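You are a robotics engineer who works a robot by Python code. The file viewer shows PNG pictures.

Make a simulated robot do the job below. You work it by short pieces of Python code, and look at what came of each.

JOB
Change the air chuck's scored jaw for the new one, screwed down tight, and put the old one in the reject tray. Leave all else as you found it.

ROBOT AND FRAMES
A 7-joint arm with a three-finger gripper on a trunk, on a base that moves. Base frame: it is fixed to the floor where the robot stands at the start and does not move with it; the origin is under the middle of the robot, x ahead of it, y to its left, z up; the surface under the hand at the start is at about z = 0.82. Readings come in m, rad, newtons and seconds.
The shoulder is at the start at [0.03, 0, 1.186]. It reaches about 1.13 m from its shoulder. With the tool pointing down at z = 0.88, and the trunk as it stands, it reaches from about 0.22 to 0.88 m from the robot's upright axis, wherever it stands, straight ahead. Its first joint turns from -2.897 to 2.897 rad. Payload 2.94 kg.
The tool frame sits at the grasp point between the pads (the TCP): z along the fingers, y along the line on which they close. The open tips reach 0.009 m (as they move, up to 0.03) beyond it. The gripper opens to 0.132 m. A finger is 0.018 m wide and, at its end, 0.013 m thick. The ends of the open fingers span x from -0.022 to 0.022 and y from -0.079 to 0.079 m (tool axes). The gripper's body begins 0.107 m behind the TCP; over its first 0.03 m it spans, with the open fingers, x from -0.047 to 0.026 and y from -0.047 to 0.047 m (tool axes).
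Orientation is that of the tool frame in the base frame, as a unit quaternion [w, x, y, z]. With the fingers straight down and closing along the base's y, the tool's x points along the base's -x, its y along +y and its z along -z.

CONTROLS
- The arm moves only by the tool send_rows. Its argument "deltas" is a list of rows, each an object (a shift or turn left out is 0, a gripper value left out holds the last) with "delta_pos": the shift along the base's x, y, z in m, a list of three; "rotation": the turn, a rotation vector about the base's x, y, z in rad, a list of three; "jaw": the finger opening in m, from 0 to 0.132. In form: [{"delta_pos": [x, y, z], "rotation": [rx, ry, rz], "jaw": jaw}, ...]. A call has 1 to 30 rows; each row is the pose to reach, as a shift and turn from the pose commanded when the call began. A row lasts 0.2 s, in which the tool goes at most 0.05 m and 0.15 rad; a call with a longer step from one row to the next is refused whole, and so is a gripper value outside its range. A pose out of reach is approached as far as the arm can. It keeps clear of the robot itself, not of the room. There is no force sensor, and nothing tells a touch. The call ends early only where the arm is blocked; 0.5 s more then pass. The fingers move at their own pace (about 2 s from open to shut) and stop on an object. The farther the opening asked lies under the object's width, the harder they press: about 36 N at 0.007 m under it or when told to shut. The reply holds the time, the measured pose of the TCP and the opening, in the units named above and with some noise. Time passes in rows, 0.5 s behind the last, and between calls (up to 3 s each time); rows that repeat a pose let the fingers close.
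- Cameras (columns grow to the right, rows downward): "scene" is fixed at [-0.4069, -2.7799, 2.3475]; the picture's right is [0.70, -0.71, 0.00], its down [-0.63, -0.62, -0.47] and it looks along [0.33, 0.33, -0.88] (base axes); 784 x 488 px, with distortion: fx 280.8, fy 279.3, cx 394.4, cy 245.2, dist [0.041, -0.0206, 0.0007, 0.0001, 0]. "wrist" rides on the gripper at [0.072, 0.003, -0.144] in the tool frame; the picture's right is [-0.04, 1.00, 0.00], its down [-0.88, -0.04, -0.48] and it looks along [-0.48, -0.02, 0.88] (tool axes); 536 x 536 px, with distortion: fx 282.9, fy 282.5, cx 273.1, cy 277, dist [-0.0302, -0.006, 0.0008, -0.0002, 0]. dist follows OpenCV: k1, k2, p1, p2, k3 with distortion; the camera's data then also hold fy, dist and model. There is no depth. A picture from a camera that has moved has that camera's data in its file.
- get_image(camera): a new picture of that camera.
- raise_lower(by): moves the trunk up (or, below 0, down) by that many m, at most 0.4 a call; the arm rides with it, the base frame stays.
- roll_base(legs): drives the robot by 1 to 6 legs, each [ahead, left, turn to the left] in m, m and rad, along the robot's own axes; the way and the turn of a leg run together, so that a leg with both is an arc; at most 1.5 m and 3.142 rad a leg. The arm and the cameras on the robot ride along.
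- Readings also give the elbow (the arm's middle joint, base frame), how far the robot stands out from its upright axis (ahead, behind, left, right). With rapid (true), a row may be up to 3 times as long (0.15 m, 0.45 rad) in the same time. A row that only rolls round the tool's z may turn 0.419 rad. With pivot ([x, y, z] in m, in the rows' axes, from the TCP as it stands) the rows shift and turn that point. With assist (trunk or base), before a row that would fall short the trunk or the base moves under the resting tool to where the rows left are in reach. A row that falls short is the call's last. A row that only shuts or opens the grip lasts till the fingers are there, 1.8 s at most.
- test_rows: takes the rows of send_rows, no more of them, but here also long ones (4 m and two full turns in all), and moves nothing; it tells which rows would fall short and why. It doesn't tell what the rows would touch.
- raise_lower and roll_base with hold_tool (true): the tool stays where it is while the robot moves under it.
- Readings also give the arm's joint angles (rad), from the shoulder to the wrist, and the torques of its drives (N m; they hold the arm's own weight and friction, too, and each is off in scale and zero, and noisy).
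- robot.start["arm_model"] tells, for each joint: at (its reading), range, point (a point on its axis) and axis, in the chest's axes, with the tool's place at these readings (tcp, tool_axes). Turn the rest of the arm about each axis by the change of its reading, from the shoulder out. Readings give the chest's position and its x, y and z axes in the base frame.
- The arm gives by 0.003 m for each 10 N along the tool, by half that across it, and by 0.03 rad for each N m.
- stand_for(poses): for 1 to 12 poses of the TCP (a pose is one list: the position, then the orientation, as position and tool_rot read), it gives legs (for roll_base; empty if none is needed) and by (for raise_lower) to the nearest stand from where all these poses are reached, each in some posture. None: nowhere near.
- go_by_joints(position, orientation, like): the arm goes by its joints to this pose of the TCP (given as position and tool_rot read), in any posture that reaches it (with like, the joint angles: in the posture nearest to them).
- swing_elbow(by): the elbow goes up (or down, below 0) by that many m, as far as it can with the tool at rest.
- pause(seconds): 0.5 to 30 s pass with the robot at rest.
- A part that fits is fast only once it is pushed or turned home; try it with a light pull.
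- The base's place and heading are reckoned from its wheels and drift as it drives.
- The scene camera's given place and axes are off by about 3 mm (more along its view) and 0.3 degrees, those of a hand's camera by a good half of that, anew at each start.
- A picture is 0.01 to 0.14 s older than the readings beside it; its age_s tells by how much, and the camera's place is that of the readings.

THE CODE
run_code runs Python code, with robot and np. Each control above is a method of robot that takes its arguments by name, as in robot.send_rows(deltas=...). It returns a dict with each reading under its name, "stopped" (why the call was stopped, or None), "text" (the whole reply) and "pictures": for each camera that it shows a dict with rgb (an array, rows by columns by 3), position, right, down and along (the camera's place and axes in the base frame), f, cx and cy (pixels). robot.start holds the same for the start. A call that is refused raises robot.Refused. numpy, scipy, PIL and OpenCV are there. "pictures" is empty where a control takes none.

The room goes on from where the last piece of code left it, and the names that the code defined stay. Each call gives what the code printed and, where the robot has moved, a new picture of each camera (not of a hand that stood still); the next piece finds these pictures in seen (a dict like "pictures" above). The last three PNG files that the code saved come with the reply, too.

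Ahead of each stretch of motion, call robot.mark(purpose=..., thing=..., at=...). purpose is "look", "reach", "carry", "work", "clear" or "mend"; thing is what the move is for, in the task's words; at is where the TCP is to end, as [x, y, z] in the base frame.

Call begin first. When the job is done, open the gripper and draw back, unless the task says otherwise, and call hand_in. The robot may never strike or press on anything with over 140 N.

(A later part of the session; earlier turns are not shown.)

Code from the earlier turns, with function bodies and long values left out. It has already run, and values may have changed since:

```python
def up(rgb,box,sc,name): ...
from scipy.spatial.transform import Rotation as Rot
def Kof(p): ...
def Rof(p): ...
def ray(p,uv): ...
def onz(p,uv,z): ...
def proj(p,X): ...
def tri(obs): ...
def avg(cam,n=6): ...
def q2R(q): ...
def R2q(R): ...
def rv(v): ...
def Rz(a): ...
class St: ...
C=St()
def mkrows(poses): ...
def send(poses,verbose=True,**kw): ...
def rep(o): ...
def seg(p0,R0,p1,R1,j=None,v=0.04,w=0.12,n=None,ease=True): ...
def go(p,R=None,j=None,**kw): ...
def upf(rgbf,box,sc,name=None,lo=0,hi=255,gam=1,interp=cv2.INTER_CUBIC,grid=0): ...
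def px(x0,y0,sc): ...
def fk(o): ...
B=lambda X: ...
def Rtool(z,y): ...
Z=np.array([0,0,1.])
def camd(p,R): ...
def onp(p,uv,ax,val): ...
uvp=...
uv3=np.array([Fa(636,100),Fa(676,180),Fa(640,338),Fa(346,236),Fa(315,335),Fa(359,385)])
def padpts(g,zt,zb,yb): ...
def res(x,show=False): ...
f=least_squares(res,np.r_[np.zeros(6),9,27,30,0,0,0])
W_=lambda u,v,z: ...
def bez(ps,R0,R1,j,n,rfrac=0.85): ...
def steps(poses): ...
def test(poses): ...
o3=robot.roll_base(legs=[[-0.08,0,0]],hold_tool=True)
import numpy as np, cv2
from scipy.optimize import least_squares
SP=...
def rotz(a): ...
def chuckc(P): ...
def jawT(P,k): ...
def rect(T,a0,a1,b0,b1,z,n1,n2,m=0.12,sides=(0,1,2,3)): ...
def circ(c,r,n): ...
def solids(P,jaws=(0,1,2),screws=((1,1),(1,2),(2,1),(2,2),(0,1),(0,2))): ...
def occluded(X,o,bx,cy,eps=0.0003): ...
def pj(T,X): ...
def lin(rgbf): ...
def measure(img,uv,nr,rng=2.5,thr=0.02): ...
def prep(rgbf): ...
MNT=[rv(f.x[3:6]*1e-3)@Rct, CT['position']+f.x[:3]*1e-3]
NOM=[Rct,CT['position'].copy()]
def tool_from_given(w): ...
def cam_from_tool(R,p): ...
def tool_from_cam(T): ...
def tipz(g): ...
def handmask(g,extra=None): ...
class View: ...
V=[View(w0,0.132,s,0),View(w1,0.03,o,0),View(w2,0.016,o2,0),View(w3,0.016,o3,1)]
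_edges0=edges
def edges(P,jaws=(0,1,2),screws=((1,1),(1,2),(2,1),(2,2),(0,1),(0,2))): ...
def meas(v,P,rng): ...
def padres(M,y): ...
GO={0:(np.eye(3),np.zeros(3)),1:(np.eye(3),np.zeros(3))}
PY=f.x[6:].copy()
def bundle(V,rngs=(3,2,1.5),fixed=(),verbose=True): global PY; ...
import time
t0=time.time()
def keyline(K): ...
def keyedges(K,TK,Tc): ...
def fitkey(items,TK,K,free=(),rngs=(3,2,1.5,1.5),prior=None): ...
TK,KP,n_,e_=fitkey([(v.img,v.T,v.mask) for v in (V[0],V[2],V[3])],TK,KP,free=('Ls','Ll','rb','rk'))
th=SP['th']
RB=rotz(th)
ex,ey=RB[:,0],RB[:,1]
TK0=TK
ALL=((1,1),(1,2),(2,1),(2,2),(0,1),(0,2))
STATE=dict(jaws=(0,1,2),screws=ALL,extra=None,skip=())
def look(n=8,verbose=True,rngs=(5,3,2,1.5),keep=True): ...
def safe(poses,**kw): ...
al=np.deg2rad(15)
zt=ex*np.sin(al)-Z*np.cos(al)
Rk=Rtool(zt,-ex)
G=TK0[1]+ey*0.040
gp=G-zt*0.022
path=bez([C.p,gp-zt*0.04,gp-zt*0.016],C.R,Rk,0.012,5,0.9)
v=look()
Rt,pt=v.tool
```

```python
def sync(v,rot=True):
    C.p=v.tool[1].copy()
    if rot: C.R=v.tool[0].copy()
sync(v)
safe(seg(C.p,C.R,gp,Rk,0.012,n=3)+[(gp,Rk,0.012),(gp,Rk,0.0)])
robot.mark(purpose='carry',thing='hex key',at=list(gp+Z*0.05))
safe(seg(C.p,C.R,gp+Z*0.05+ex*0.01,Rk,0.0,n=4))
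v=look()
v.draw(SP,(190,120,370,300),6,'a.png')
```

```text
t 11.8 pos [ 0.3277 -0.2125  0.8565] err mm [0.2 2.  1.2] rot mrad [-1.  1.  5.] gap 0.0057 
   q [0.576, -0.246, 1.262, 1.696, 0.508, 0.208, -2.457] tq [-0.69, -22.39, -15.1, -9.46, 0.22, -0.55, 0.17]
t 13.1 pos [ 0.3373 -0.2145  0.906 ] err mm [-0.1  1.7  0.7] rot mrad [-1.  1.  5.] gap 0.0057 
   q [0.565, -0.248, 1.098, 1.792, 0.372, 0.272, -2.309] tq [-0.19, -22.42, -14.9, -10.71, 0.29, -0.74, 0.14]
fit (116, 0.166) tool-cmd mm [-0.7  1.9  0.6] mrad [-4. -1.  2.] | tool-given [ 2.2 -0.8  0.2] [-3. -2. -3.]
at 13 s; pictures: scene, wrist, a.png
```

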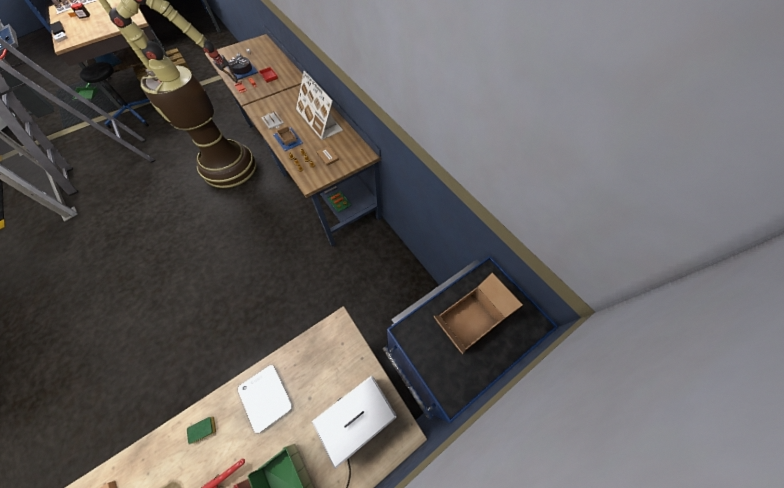

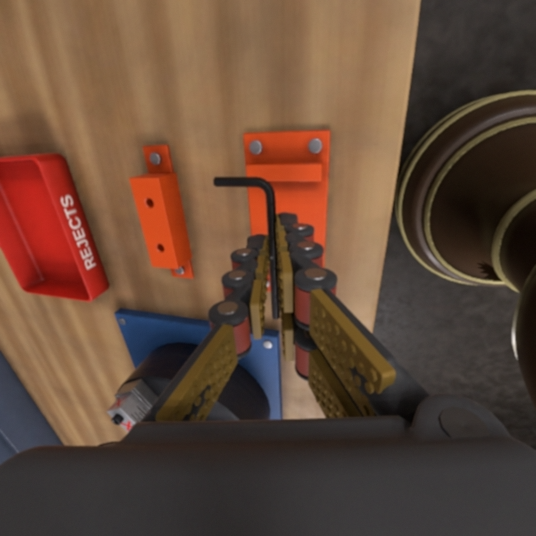

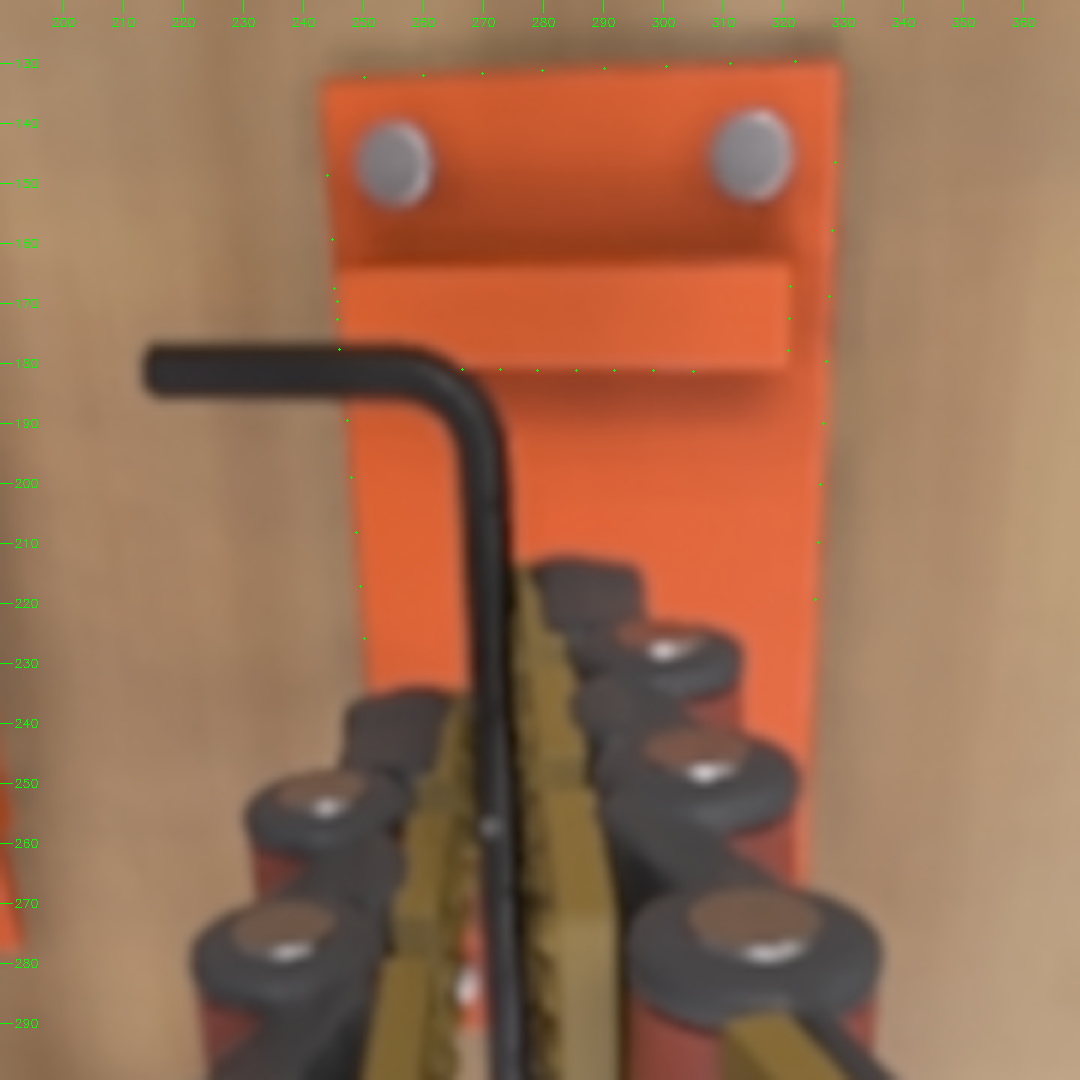

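```python
def keymask(gap):
    m=np.zeros((536,536),np.uint8); r0=int(pj(MNT,[[0.024,0,0.030]])[0,1]); m[r0:]=1; return m
def inhand(v,T0,zs=0.001,verbose=True,mask=None,rngs=(4,3,2,1.5)):
    z0=T0[1][2]
    pr=lambda T:[(T[1]-T[0][:,0]*0.04)[1]/0.0004,T[0][1,0]/0.01,(T[1][2]-z0)/zs,(T[0][2,0]-T0[0][2,0])/0.02]
    T,_,n_,e_=fitkey([(v.img,MNT,keymask(v.gap) if mask is None else mask)],T0,KP,prior=pr,rngs=rngs)
    if verbose: print('key in hand: corner',(T[1]*1e3).round(1),'short dir',T[0][:,2].round(3),'long',T[0][:,0].round(3),'tip',((T[1]+T[0][:,2]*KP['Ls'])*1e3).round(1),n_,e_)
    return T
def drawkey(v,T,box,sc,name,gam=0.8):
    X=keyedges(KP,T,MNT)[0]; Rt,pt=tool_from_cam(v.T); return v.draw(SP,box,sc,name,pts=X@Rt.T+pt,gam=gam)
KH=(Rk.T@TK0[0],Rk.T@(TK0[1]-gp)); print(KH)
KH=inhand(v,KH)
drawkey(v,KH,(205,165,295,235),12,'a.png')
def tool_for(KH,tip,yaw,tilt=np.eye(3)):
    # key with the short arm straight down, its +x (towards the bend) at this yaw
    Rw=tilt@Rz(yaw)@np.diag([1.,-1,-1]); R=Rw@KH[0].T
    return np.array(tip)-R@(KH[1]+KH[0][:,2]*KP['Ls']),R
hole=lambda i:W_(SP['tu'],SP['tv']+(-1,1)[i]*SP['thv'],SP['tz'])
for yaw in (np.pi,0,np.pi/2,-np.pi/2,np.pi*.75,np.pi*1.25):
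    p1,R1=tool_for(KH,hole(1)+Z*0.006,th+yaw)
    path=bez([C.p,C.p+Z*0.04,p1+Z*0.06,p1],C.R,R1,0.0,24)
    print(round(yaw,2),p1,R1[:,2],np.linalg.norm(Rot.from_matrix(R1@C.R.T).as_rotvec()).round(2),test(path))
```

```text
(array([[ 1.    ,  0.0001, -0.0019],
       [-0.0018,  0.2535, -0.9673],
       [ 0.0004,  0.9673,  0.2535]]), array([ 0.04 , -0.   ,  0.022]))
key in hand: corner [41.   0.2 21.9] short dir [ 0.002 -0.965  0.262] long [1.    0.002 0.001] tip [ 41.1 -31.5  30.5] [43] 0.29
3.14 [ 0.4967 -0.2417  0.8883] [ 0.171   0.9497 -0.2624] 2.09 every row is in reach
0 [ 0.4234 -0.1856  0.8883] [-0.171  -0.9497 -0.2624] 2.09 every row is in reach
1.57 [ 0.432  -0.2503  0.8883] [ 0.9497 -0.171  -0.2624] 3.14 every row is in reach
-1.57 [ 0.4881 -0.177   0.8883] [-0.9497  0.171  -0.2624] 1.57 would fall short: row 17, 18, 19, 20, 21, 22, 23, 24 (row 17: joint 6 at its end (1 is at the shoulder); short by 0.009 m and 0.052 rad; no clear posture reaches the last pose from here; it does with the base 0.1 m ahead and 0.0 to the left; it does with the tool turned by [-0.087, -0.524, 0.0] rad about the base axes; with assist the robot looks for a place from which the rows are in reach)
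2.36 [ 0.4661 -0.2594  0.8883] [ 0.7925  0.5506 -0.2624] 2.59 every row is in reach
3.93 [ 0.5058 -0.2076  0.8883] [-0.5506  0.7925 -0.2624] 1.71 would fall short: row 17, 18, 19, 20, 21, 22, 23, 24 (row 17: joint 6 at its end (1 is at the shoulder); short by 0.004 m and 0.017 rad; no clear posture reaches the last pose from here; it does with the base 0.1 m ahead and 0.0 to the left; it does with the tool turned by [-0.122, -0.14, -0.175] rad about the base axes; with assist the robot looks for a place from which the rows are in reach)
at 13 s; pictures: scene, wrist, a.png
```

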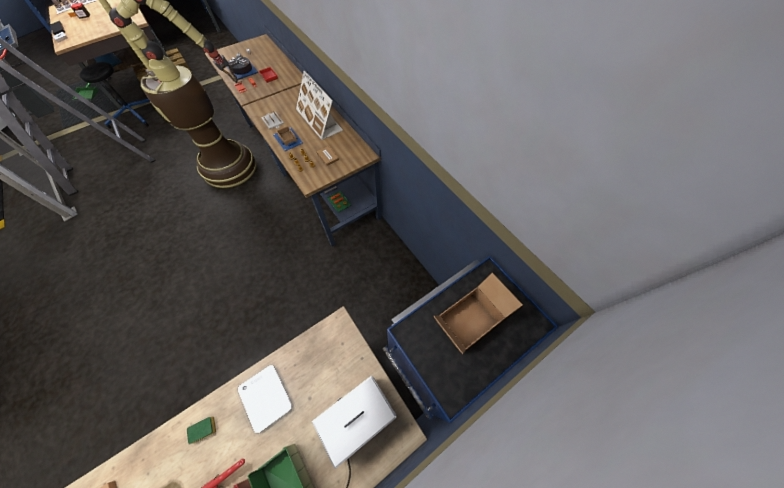

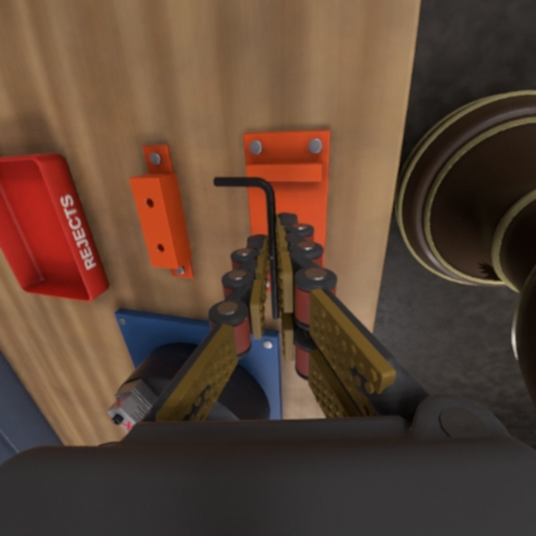

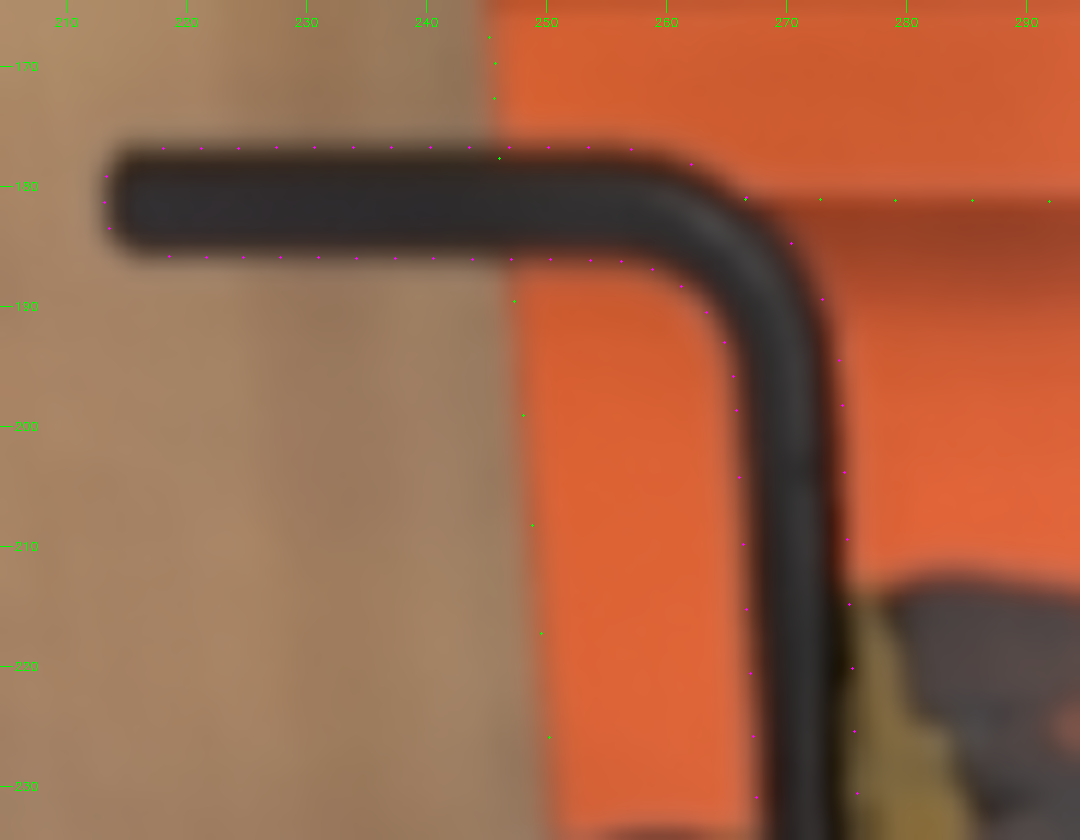

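```python
sync(v)
KH=(KH[0],KH[1]+np.array([-0.0001,0,0.0005]))
p1,R1=tool_for(KH,hole(1)+Z*0.005,th+np.pi)
path=bez([C.p,C.p+Z*0.05+ex*0.03,p1+Z*0.07,p1],C.R,R1,0.0,25,0.88)
HP=np.array([[x,y,z] for x in(-.047,.026) for y in(-.047,.047) for z in(-.107,-.14)]+[[.1,y,z] for y in(-.03,.03) for z in (-.13,-.17)]+[[x,y,-.27] for x in(-.055,.055) for y in(-.055,.055)]+[[x,y,.028] for x in(-.022,.022) for y in(-.016,.016)])
print(steps(path),[round((p+HP@R.T)[:,2].min(),3) for p,R,_ in path])
robot.mark(purpose='carry',thing='hex key',at=list(p1))
safe(path)
v=look()
KH2=inhand(v,KH)
Rt,pt=v.tool; tip=pt+Rt@(KH2[1]+KH2[0][:,2]*KP['Ls']); print('tip-hole',B(tip-hole(1))*1e3,'dir',B(Rt@KH2[0][:,2]))
drawkey(v,KH2,(165,130,305,250),8,'a.png')
```

```text
(np.float64(0.013327058848218791), np.float64(0.1423818854271508)) [np.float64(0.875), np.float64(0.877), np.float64(0.88), np.float64(0.883), np.float64(0.888), np.float64(0.893), np.float64(0.896), np.float64(0.898), np.float64(0.9), np.float64(0.902), np.float64(0.904), np.float64(0.904), np.float64(0.905), np.float64(0.904), np.float64(0.902), np.float64(0.9), np.float64(0.897), np.float64(0.893), np.float64(0.888), np.float64(0.883), np.float64(0.878), np.float64(0.873), np.float64(0.868), np.float64(0.866), np.float64(0.865)]
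t 18.3 pos [ 0.4982 -0.2436  0.8889] err mm [ 1.7 -1.4  1.5] rot mrad [-3.  6. -9.] gap 0.0057 
   q [0.782, 0.998, 0.531, 0.951, 0.932, 1.693, -1.035] tq [-0.58, -51.37, -16.21, -10.1, 1.73, 2.69, 0.17]
fit (279, 0.309) tool-cmd mm [-0.2  0.2  1.3] mrad [-9.  3. -9.] | tool-given [ 1.3 -1.3 -0.1] [-9. -2. -3.]
key in hand: corner [40.9  0.7 22.5] short dir [ 0.009 -0.975  0.224] long [ 1.     0.009 -0.002] tip [ 41.2 -31.2  29.8] [37] 0.19
tip-hole [-0.4 -1.   6.8] dir [-0.0094 -0.0497 -0.9987]
at 18 s; pictures: scene, wrist, a.png
```

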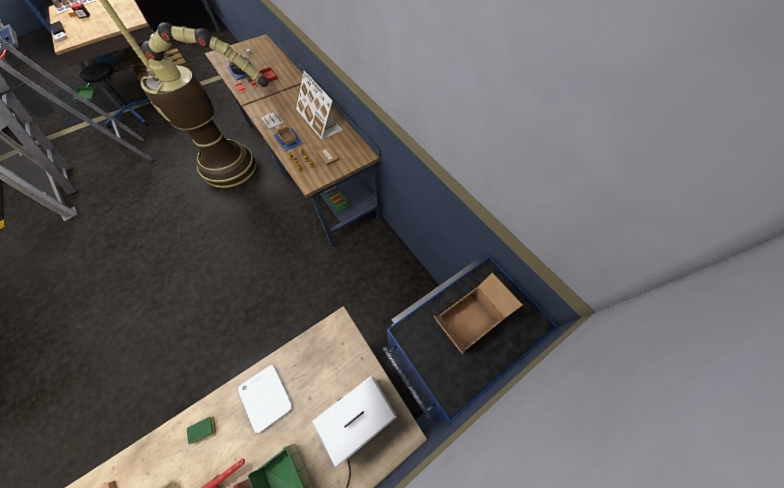

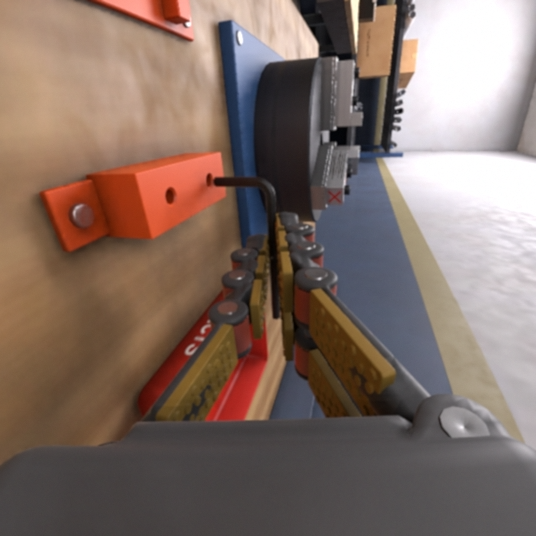

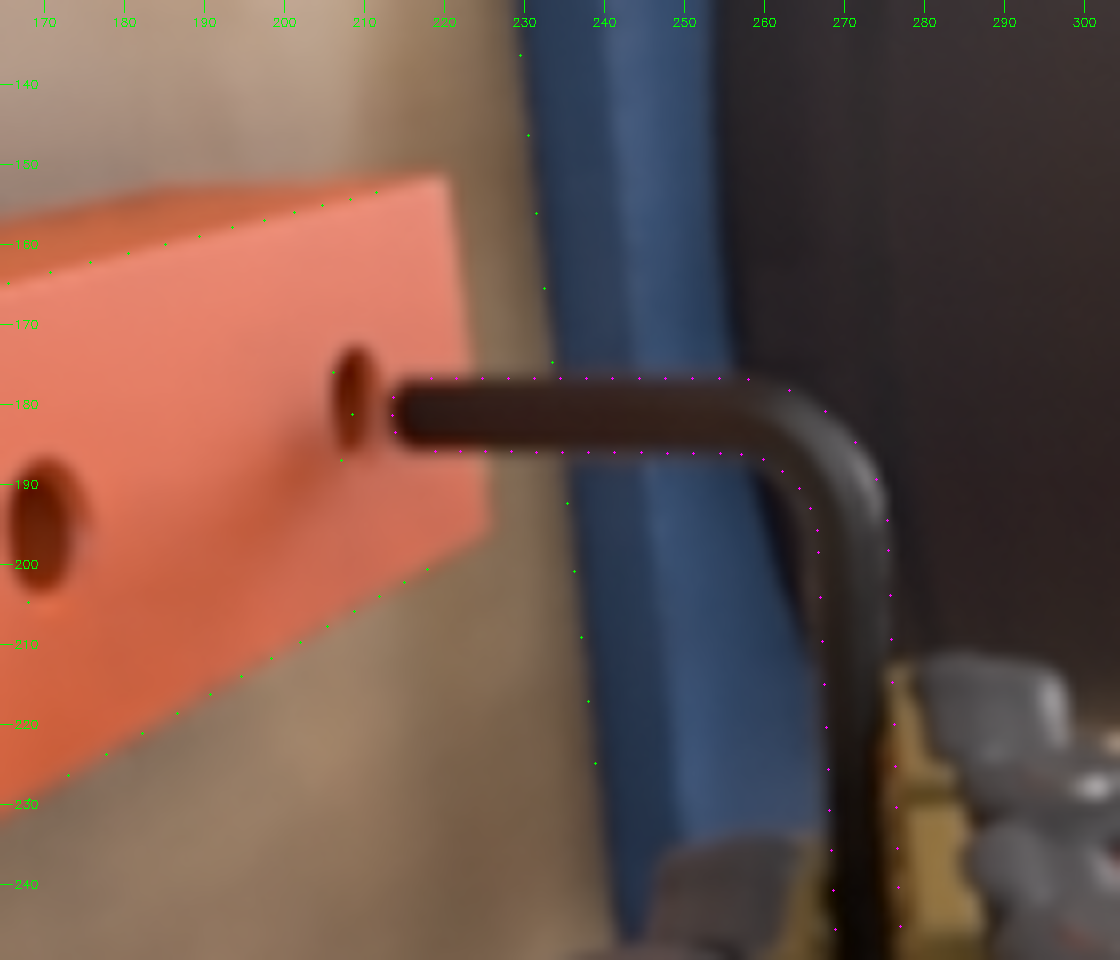

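```python
v4=v
a=upf(v.w['rgbf'],(80,140,240,250),8,'a.png',gam=0.8,grid=10)
a=upf(v.w['rgbf'],(295,50,375,225),7,'b.png',gam=0.7,grid=10)
v.draw(SP,(30,0,380,260),4,'c.png')
```

```text
at 18 s; pictures: a.png, b.png, c.png
```

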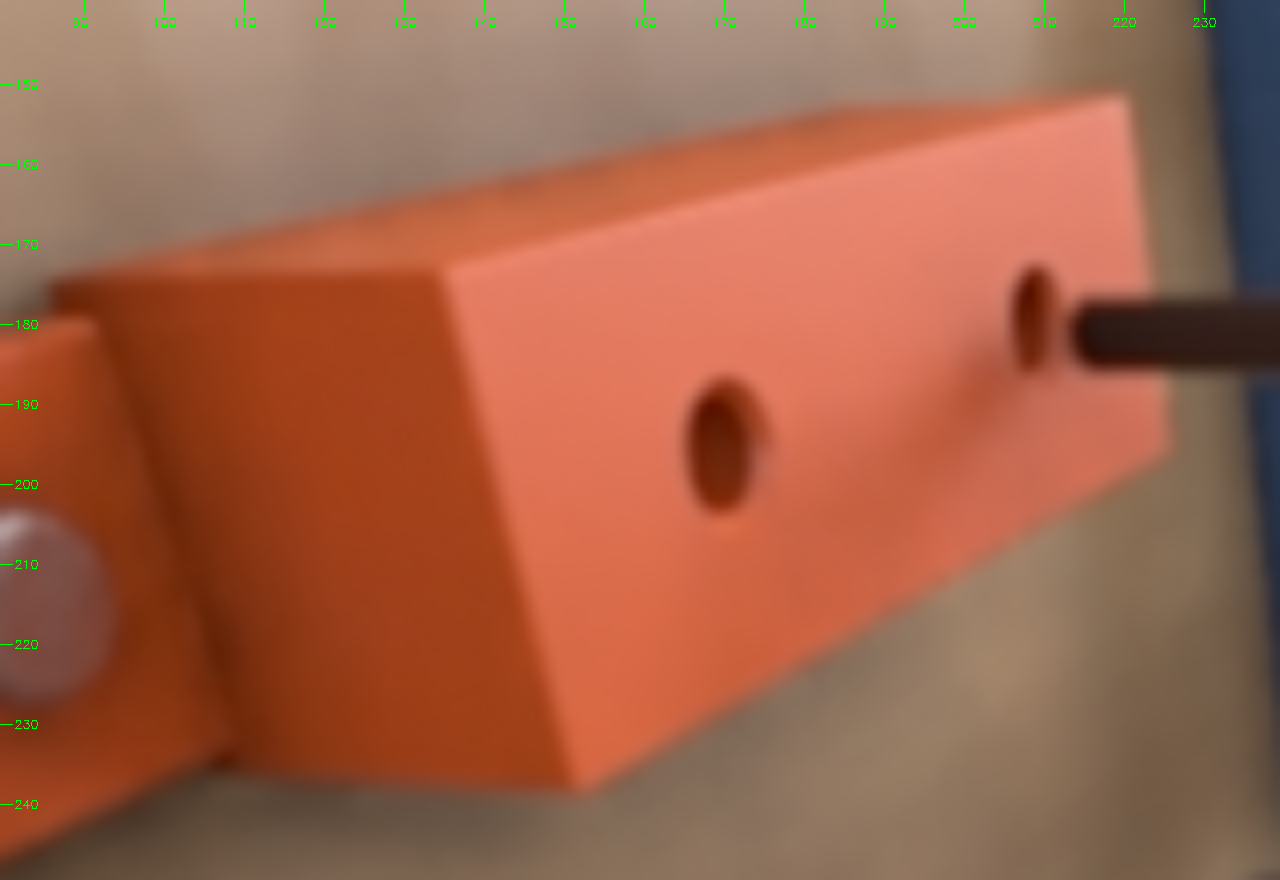

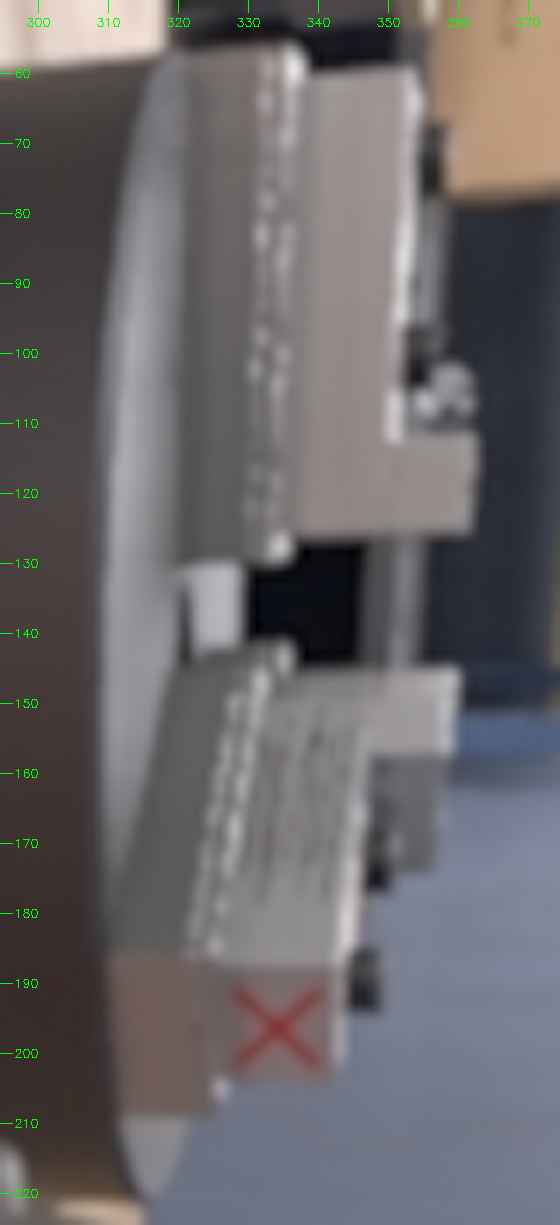

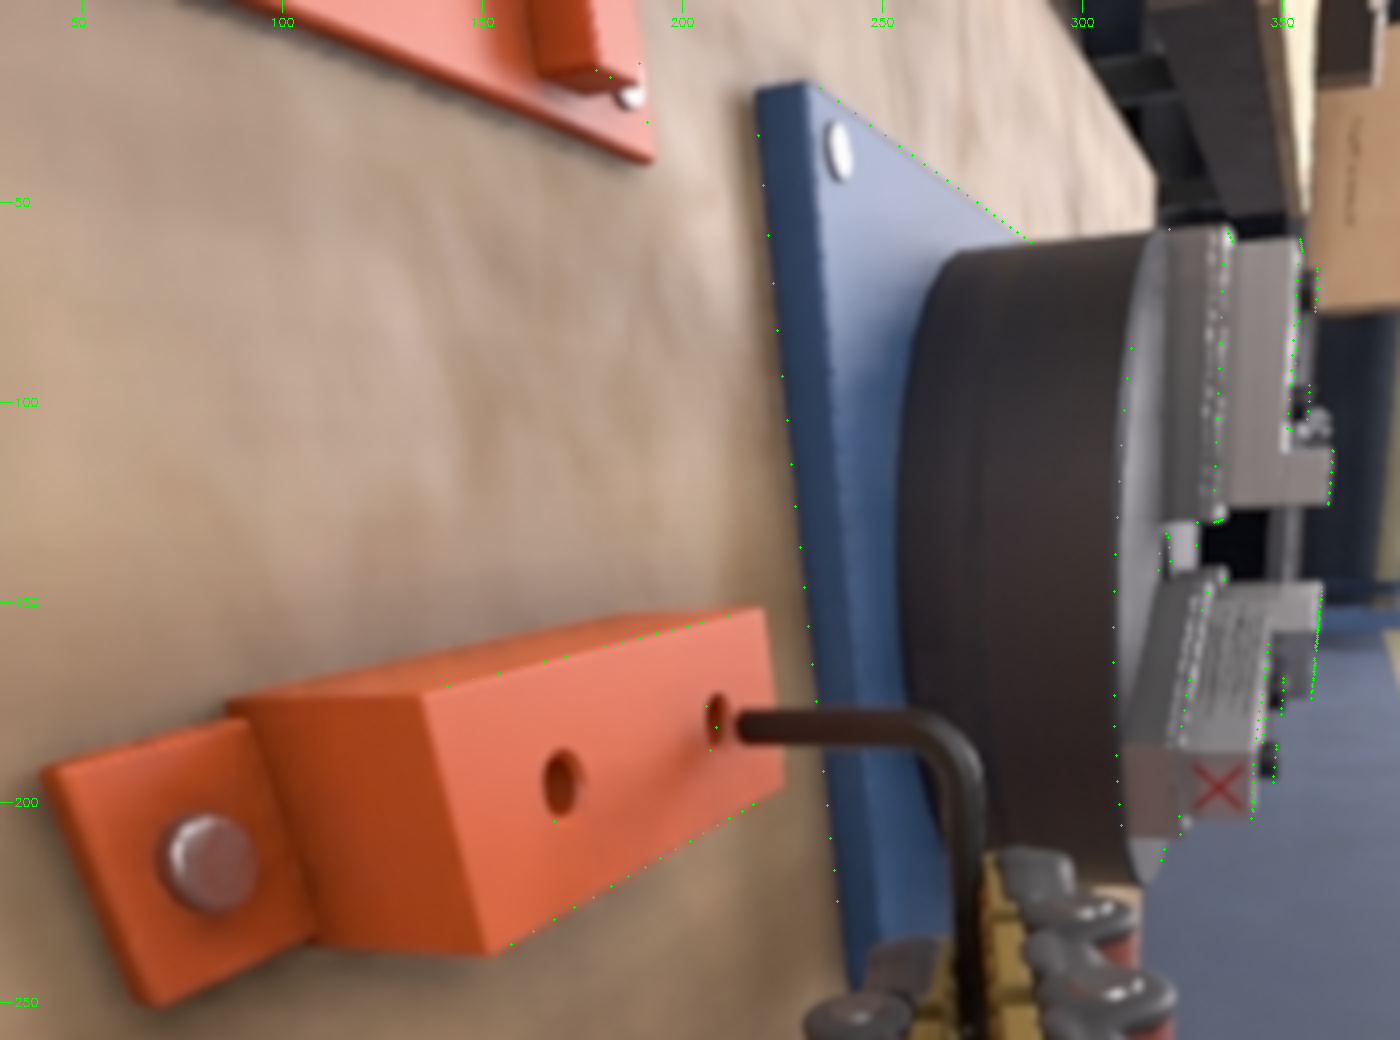

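```python
def keyextra(KH):
    out=[]
    for a,b in (([0,0,0],[0,0,KP['Ls']]),([0,0,0],[-KP['Ll'],0,0]),([0,0,.01],[-.01,0,0])):
        out.append([KH[1]+KH[0]@(np.array(e)+d) for e in (a,b) for d in np.vstack([np.eye(3),-np.eye(3)])*0.003])
    return out
for vv in V[-2:]: vv.mask=handmask(vv.gap,keyextra(KH))
# start this view from the stand's own corners and holes
Sx=px(80,140,8)
uvs=np.array([Sx(441,266),Sx(1127,94),Sx(1172,452),Sx(579,795),Sx(728,444),Sx(1036,320)])
def standpts(P): return np.array([W_(P['tu']+a,P['tv']+b,P['tz']) for a,b in ((-P['tw'],-P['tl']),(-P['tw'],P['tl']),(P['tw'],P['tl']),(P['tw'],-P['tl']),(0,-P['thv']),(0,P['thv']))])
print((pj(v4.T,standpts(SP))-uvs).round(1).tolist())
T0=v4.T
r=least_squares(lambda x:np.r_[(pj((rv(x[3:]*1e-3)@T0[0],T0[1]+x[:3]*1e-3),standpts(SP))-uvs).ravel()/.4,x[3:]/6],np.zeros(6)); print(r.x,r.fun.round(1))
v4.T=(rv(r.x[3:]*1e-3)@T0[0],T0[1]+r.x[:3]*1e-3)
bundle(V,(4,3,2,1.5,1.5))
th=SP['th'];RB=rotz(th);ex,ey=RB[:,0],RB[:,1]
print((pj(v4.T,standpts(SP))-uvs).round(1).tolist())
v4.draw(SP,(30,0,380,260),4,'c.png')
```

```text
[[-6.8, 1.7], [-3.0, 0.9], [-2.9, 1.7], [-5.7, 3.3], [-4.7, 3.3], [-3.2, 2.2]]
[-0.7076 -3.5629  0.1103 -1.9106  0.5685 -2.391 ] [-0.2 -1.1 -0.1 -0.7 -0.5 -0.6  0.  -0.8  0.4  2.2  0.3  1.  -0.3  0.1 -0.4]
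{'th': -179.0, 'pu0': 391.2, 'pu1': 589.7, 'pv0': -33.5, 'pv1': 195.1, 'pz': 831.6, 'cu': 490.3, 'cv': 80.5, 'cr': 86.8, 'cz': 885.8, 'br': 15.6, 'phi': -1224.9, 'j0': 21.8, 'j1': 81.6, 'j2': 34.5, 'jw': 12.0, 'zb': 918.5, 'zt': 930.4, 's0': 18.2, 's1': 84.8, 'sw': 16.1, 'zs': 900.4, 'r1': 46.0, 'r2': 71.7, 'hr': 4.7, 'zh': 922.7, 'tu': 490.6, 'tv': -148.2, 'tl': 39.8, 'tw': 14.1, 'tz': 845.2, 'thv': 20.0, 'thr': 3.3, 'ru0': 349.5, 'ru1': 412.3, 'rv0': -215.8, 'rv1': -80.7, 'rz': 823.5, 'rlz': 833.4, 'rlu0': 353.0, 'rlu1': 408.5, 'rlv0': -195.2, 'rlv1': -101.3, 'rlw': 12.0, 'ztab': 820.6}
mount [ 0.0691  0.0036 -0.1406] [ 0.0005 -0.0031 -0.0003] G [-0.0003 -0.0004  0.    ] -0.0017786138232481889 pads [ 7.3687 24.5911 27.1051  1.1326  0.0791  1.1202]
489 0.19 vs given [ 0.6  0.1 -0. ] [-1. -0.  2.] vs reading [-0.4  0.  -0.5]
402 0.13 vs given [-1.1  0.2 -0.5] [ 2.  2. -2.] vs reading [ 0.3 -0.4 -1. ]
123 0.11 vs given [ 0.5 -0.3  0.1] [ 0. -1. -1.] vs reading [ 0.3 -0.2  0.5]
121 0.14 vs given [-1.1  0.8  0.2] [ 0. -0.  2.] vs reading [ 2.4 -0.8 -0.5]
120 0.18 vs given [-0.   0.5 -0.3] [0. 0. 1.] vs reading [ 0.4 -0.1 -0.5]
111 0.15 vs given [ 1.1 -0.1  0.5] [-1. -1. -0.] vs reading [0.2 0.  0.2]
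301 0.27 vs given [-0.1 -1.2 -0.1] [-1. -1. -0.] vs reading [-1.3  1.  -0.1]
[[-0.8, 0.2], [-0.7, 0.2], [-0.8, 0.3], [-0.5, 0.8], [-0.4, 1.6], [-0.4, 0.9]]
at 18 s; pictures: c.png
```

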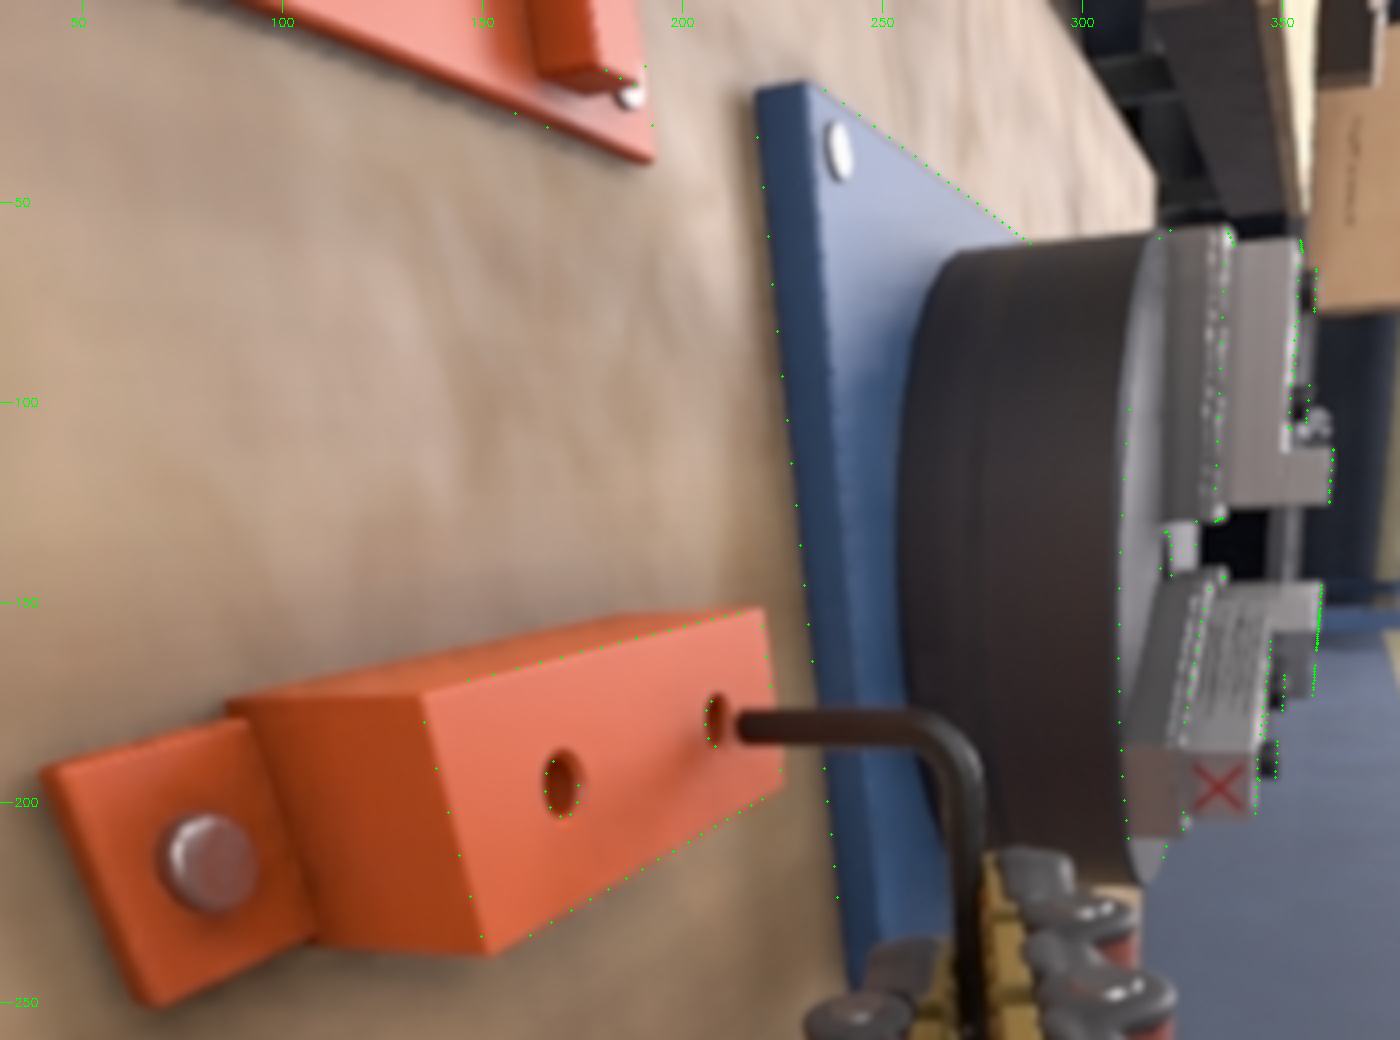

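```python
TK0,KP,n_,e_=fitkey([(x.img,x.T,x.mask) for x in (V[0],V[2],V[3],V[4])],(TK0[0],TK0[1]+Z*0.001),KP,free=('Ls','Ll','rb','rk'))
print(KP,B(TK0[1]),e_)
Rt,pt=tool_from_cam(V[5].T); ptg=pt-(Z*0.05+ex*0.01)
print('key at grasp in tool',Rt.T@(TK0[1]-ptg),Rt.T@TK0[0][:,2])
KHp=(Rt.T@TK0[0],Rt.T@(TK0[1]-ptg))
KHa=inhand(V[5],KHp,0.0005);KHb=inhand(v4,KHp,0.0005)
vl=View(v4.w,v4.gap,v4.o,1,extra=keyextra(KH),skip=('pla','chuck','bore','body','step','seat','scr','rac','rail'));vl.T=v4.T
print(vl.fit(SP,(2,1.5)))
for T in (v4.T,vl.T):
  Rt,pt=tool_from_cam(T)
  for K_ in (KHa,KHb):
    tip=pt+Rt@(K_[1]+K_[0][:,2]*KP['Ls']); print('tip-hole',B(tip-hole(1))*1e3,'dir',B(Rt@K_[0][:,2]),B(Rt@K_[0][:,0]))
```

```text
{'Ls': np.float64(0.03285718045293132), 'Ll': np.float64(0.09169761010099922), 'rb': np.float64(0.008349135641623132), 'rk': np.float64(0.0025028129415729824)} [ 0.3661 -0.1927  0.8352] 0.26
key at grasp in tool [ 0.0414 -0.0005  0.022 ] [ 0.0011 -0.9687  0.2483]
key in hand: corner [40.9  0.1 21.9] short dir [ 0.002 -0.969  0.248] long [1.    0.003 0.004] tip [ 40.9 -31.7  30. ] [43] 0.32
key in hand: corner [40.8  0.7 21.9] short dir [ 0.01  -0.977  0.214] long [1.    0.01  0.002] tip [ 41.1 -31.4  29. ] [37] 0.21
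(55, 0.082)
tip-hole [ 0.2 -1.9  5.1] dir [-0.0049 -0.0171 -0.9998] [-0.9999  0.012   0.0047]
tip-hole [ 0.  -2.8  5.8] dir [-0.0126 -0.052  -0.9986] [-0.9999  0.0115  0.012 ]
tip-hole [ 0.  -3.2  5.8] dir [ 0.0011 -0.0201 -0.9998] [-0.9999  0.0133 -0.0014]
tip-hole [-0.2 -4.1  6.4] dir [-0.0067 -0.055  -0.9985] [-0.9999  0.0129  0.006 ]
at 18 s; pictures: none, as the robot has not moved
```

```python
KH=KHa
STATE['extra']=keyextra(KH)
def tipw(T,KH):
    Rt,pt=tool_from_cam(T); return pt+Rt@(KH[1]+KH[0][:,2]*KP['Ls'])
def standrel(v,i=1):
    vl=View(v.w,v.gap,v.o,1,extra=STATE['extra'],skip=('pla','chuck','bore','body','step','seat','scr','rac','rail'));vl.T=v.T;vl.fit(SP,(2,1.5))
    print('tip-hole',B(tipw(v.T,KH)-hole(i))*1e3,'local',B(tipw(vl.T,KH)-hole(i))*1e3)
robot.mark(purpose='carry',thing='hex key',at=list(C.p+W_(0,0.0026,-0.018)))
safe(bez([C.p,C.p+W_(0,0.0026,-0.002),C.p+W_(-0.0001,0.0026,-0.006)],C.R,C.R,0.0,3))
v=look(); standrel(v); inhand(v,KH,0.0005)
drawkey(v,KH,(185,155,285,215),12,'a.png')
```

```text
t 19.6 pos [ 0.4976 -0.239   0.8833] err mm [0.7 0.6 1.9] rot mrad [-3.  6. -9.] gap 0.0057 
   q [0.778, 1.009, 0.531, 0.946, 0.932, 1.688, -1.038] tq [-0.84, -51.95, -16.07, -9.69, 1.66, 2.74, 0.17]
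fit (286, 0.302) tool-cmd mm [-0.  -1.9  2. ] mrad [-3.  6. -9.] | tool-given [ 0.1 -1.9 -0.2] [-4.  0. -0.]
tip-hole [ 0.4 -0.2 -0.3] local [ 0.3 -0.9 -0.2]
key in hand: corner [40.8  0.6 21.7] short dir [ 0.011 -0.976  0.216] long [ 1.     0.011 -0.003] tip [ 41.2 -31.5  28.8] [41] 0.29
at 20 s; pictures: scene, wrist, a.png
```

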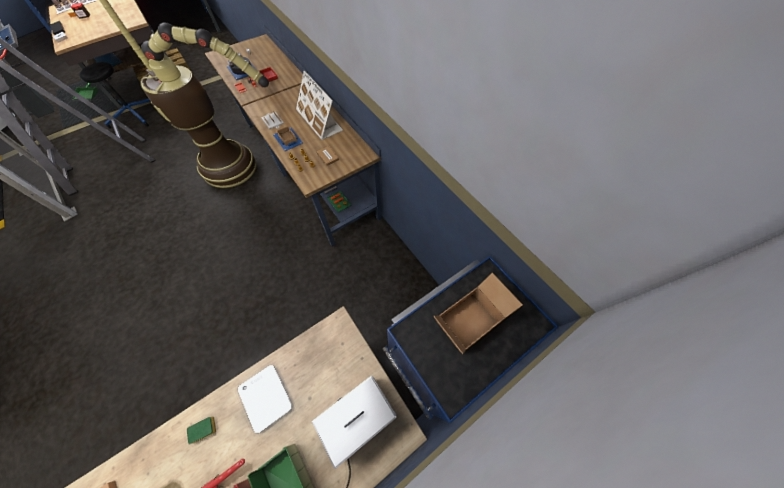

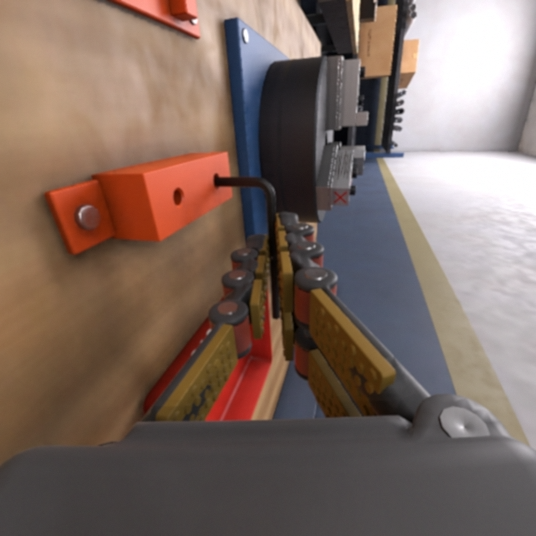

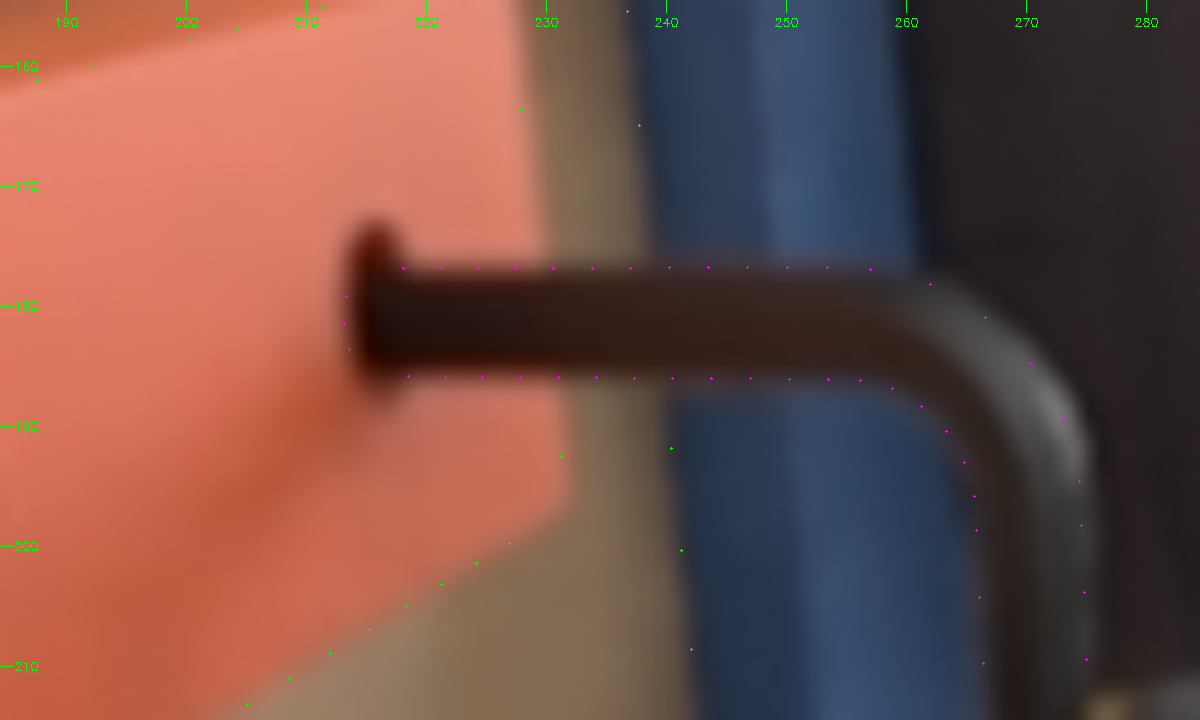

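```python
safe(seg(C.p,C.R,C.p+W_(-0.0003,0.0005,-0.006),C.R,0.0,n=3))
v=look(); standrel(v)
drawkey(v,KH,(185,155,285,215),12,'a.png')
```

```text
t 20.4 pos [ 0.497  -0.2401  0.8784] err mm [ 0.3 -1.1  3. ] rot mrad [-4.  8. -4.] gap 0.0057 
   q [0.777, 1.021, 0.529, 0.937, 0.93, 1.688, -1.038] tq [-2.79, -52.44, -15.74, -9.54, 2.24, 2.38, 0.13]
fit (308, 0.249) tool-cmd mm [ 0.  -2.6  2.7] mrad [-4.  8. -5.] | tool-given [-0.9 -1.4 -0.1] [-4. -2.  0.]
tip-hole [ 0.1 -0.6 -5.5] local [ 0.1 -1.4 -5.4]
at 20 s; pictures: scene, wrist, a.png
```

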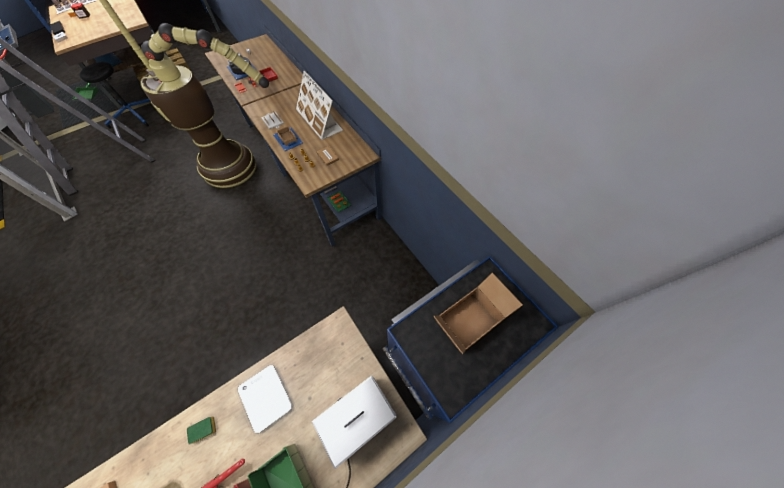

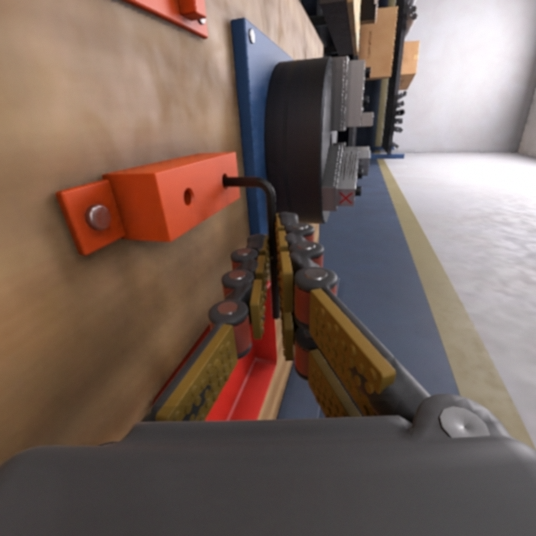

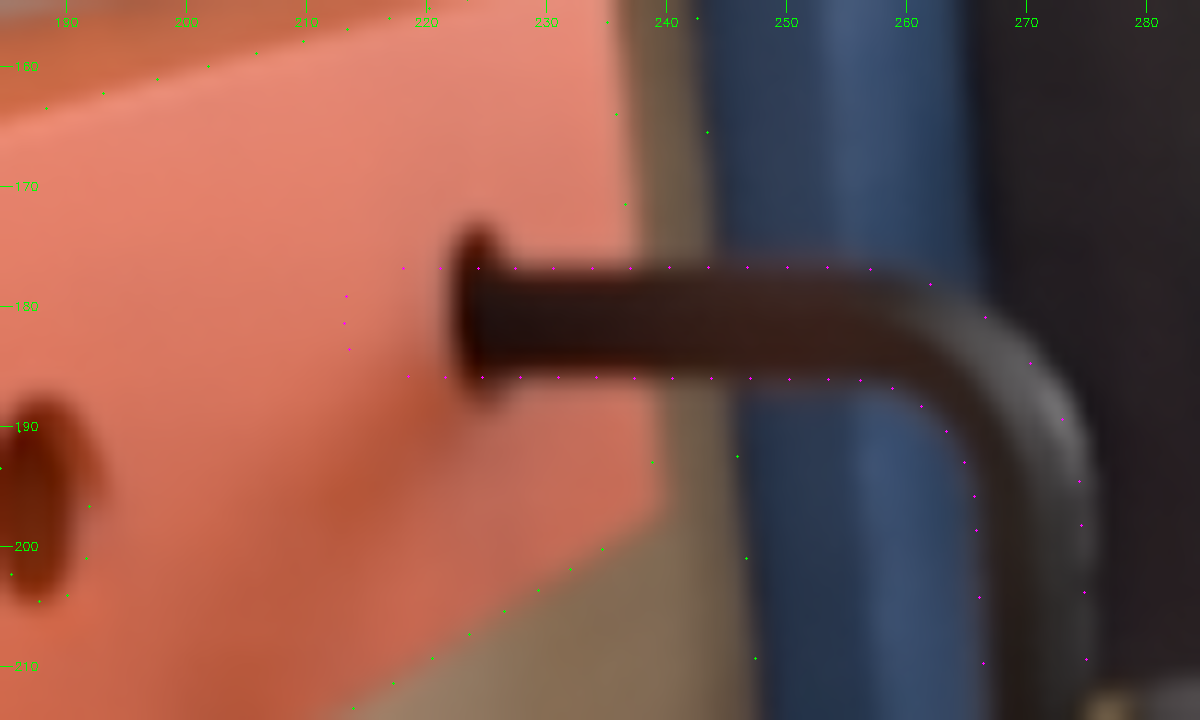

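```python
pe=C.p+W_(0,-0.0012,-0.012)
safe(bez([C.p,C.p+W_(0,-0.0012,-0.003),pe],C.R,C.R,0.0,4))
robot.mark(purpose='work',thing='hex key',at=list(pe))
safe([(C.p,C.R,0.020)])
v=look(); standrel(v)
drawkey(v,KH,(185,150,305,270),9,'a.png')
```

```text
t 21.5 pos [ 0.4982 -0.2413  0.865 ] err mm [ 1.7 -1.1  1.6] rot mrad [-2.  5. -7.] gap 0.0057 
   q [0.778, 1.049, 0.525, 0.92, 0.932, 1.682, -1.047] tq [-0.53, -52.88, -15.85, -9.67, 1.85, 2.71, 0.19]
t 22.3 pos [ 0.4987 -0.2416  0.8651] err mm [ 2.2 -1.4  1.7] rot mrad [-2.  5. -7.] gap 0.0201 
   q [0.778, 1.051, 0.525, 0.918, 0.932, 1.684, -1.045] tq [-0.53, -52.83, -15.69, -9.5, 1.6, 2.74, 0.17]
fit (234, 0.249) tool-cmd mm [ 0.8 -2.2  1.8] mrad [-1.  6. -9.] | tool-given [ 0.8 -2.1 -0.1] [ 0. -0. -1.]
tip-hole [  0.9  -0.9 -18.4] local [  1.1  -1.4 -18.7]
at 22 s; pictures: scene, wrist, a.png
```

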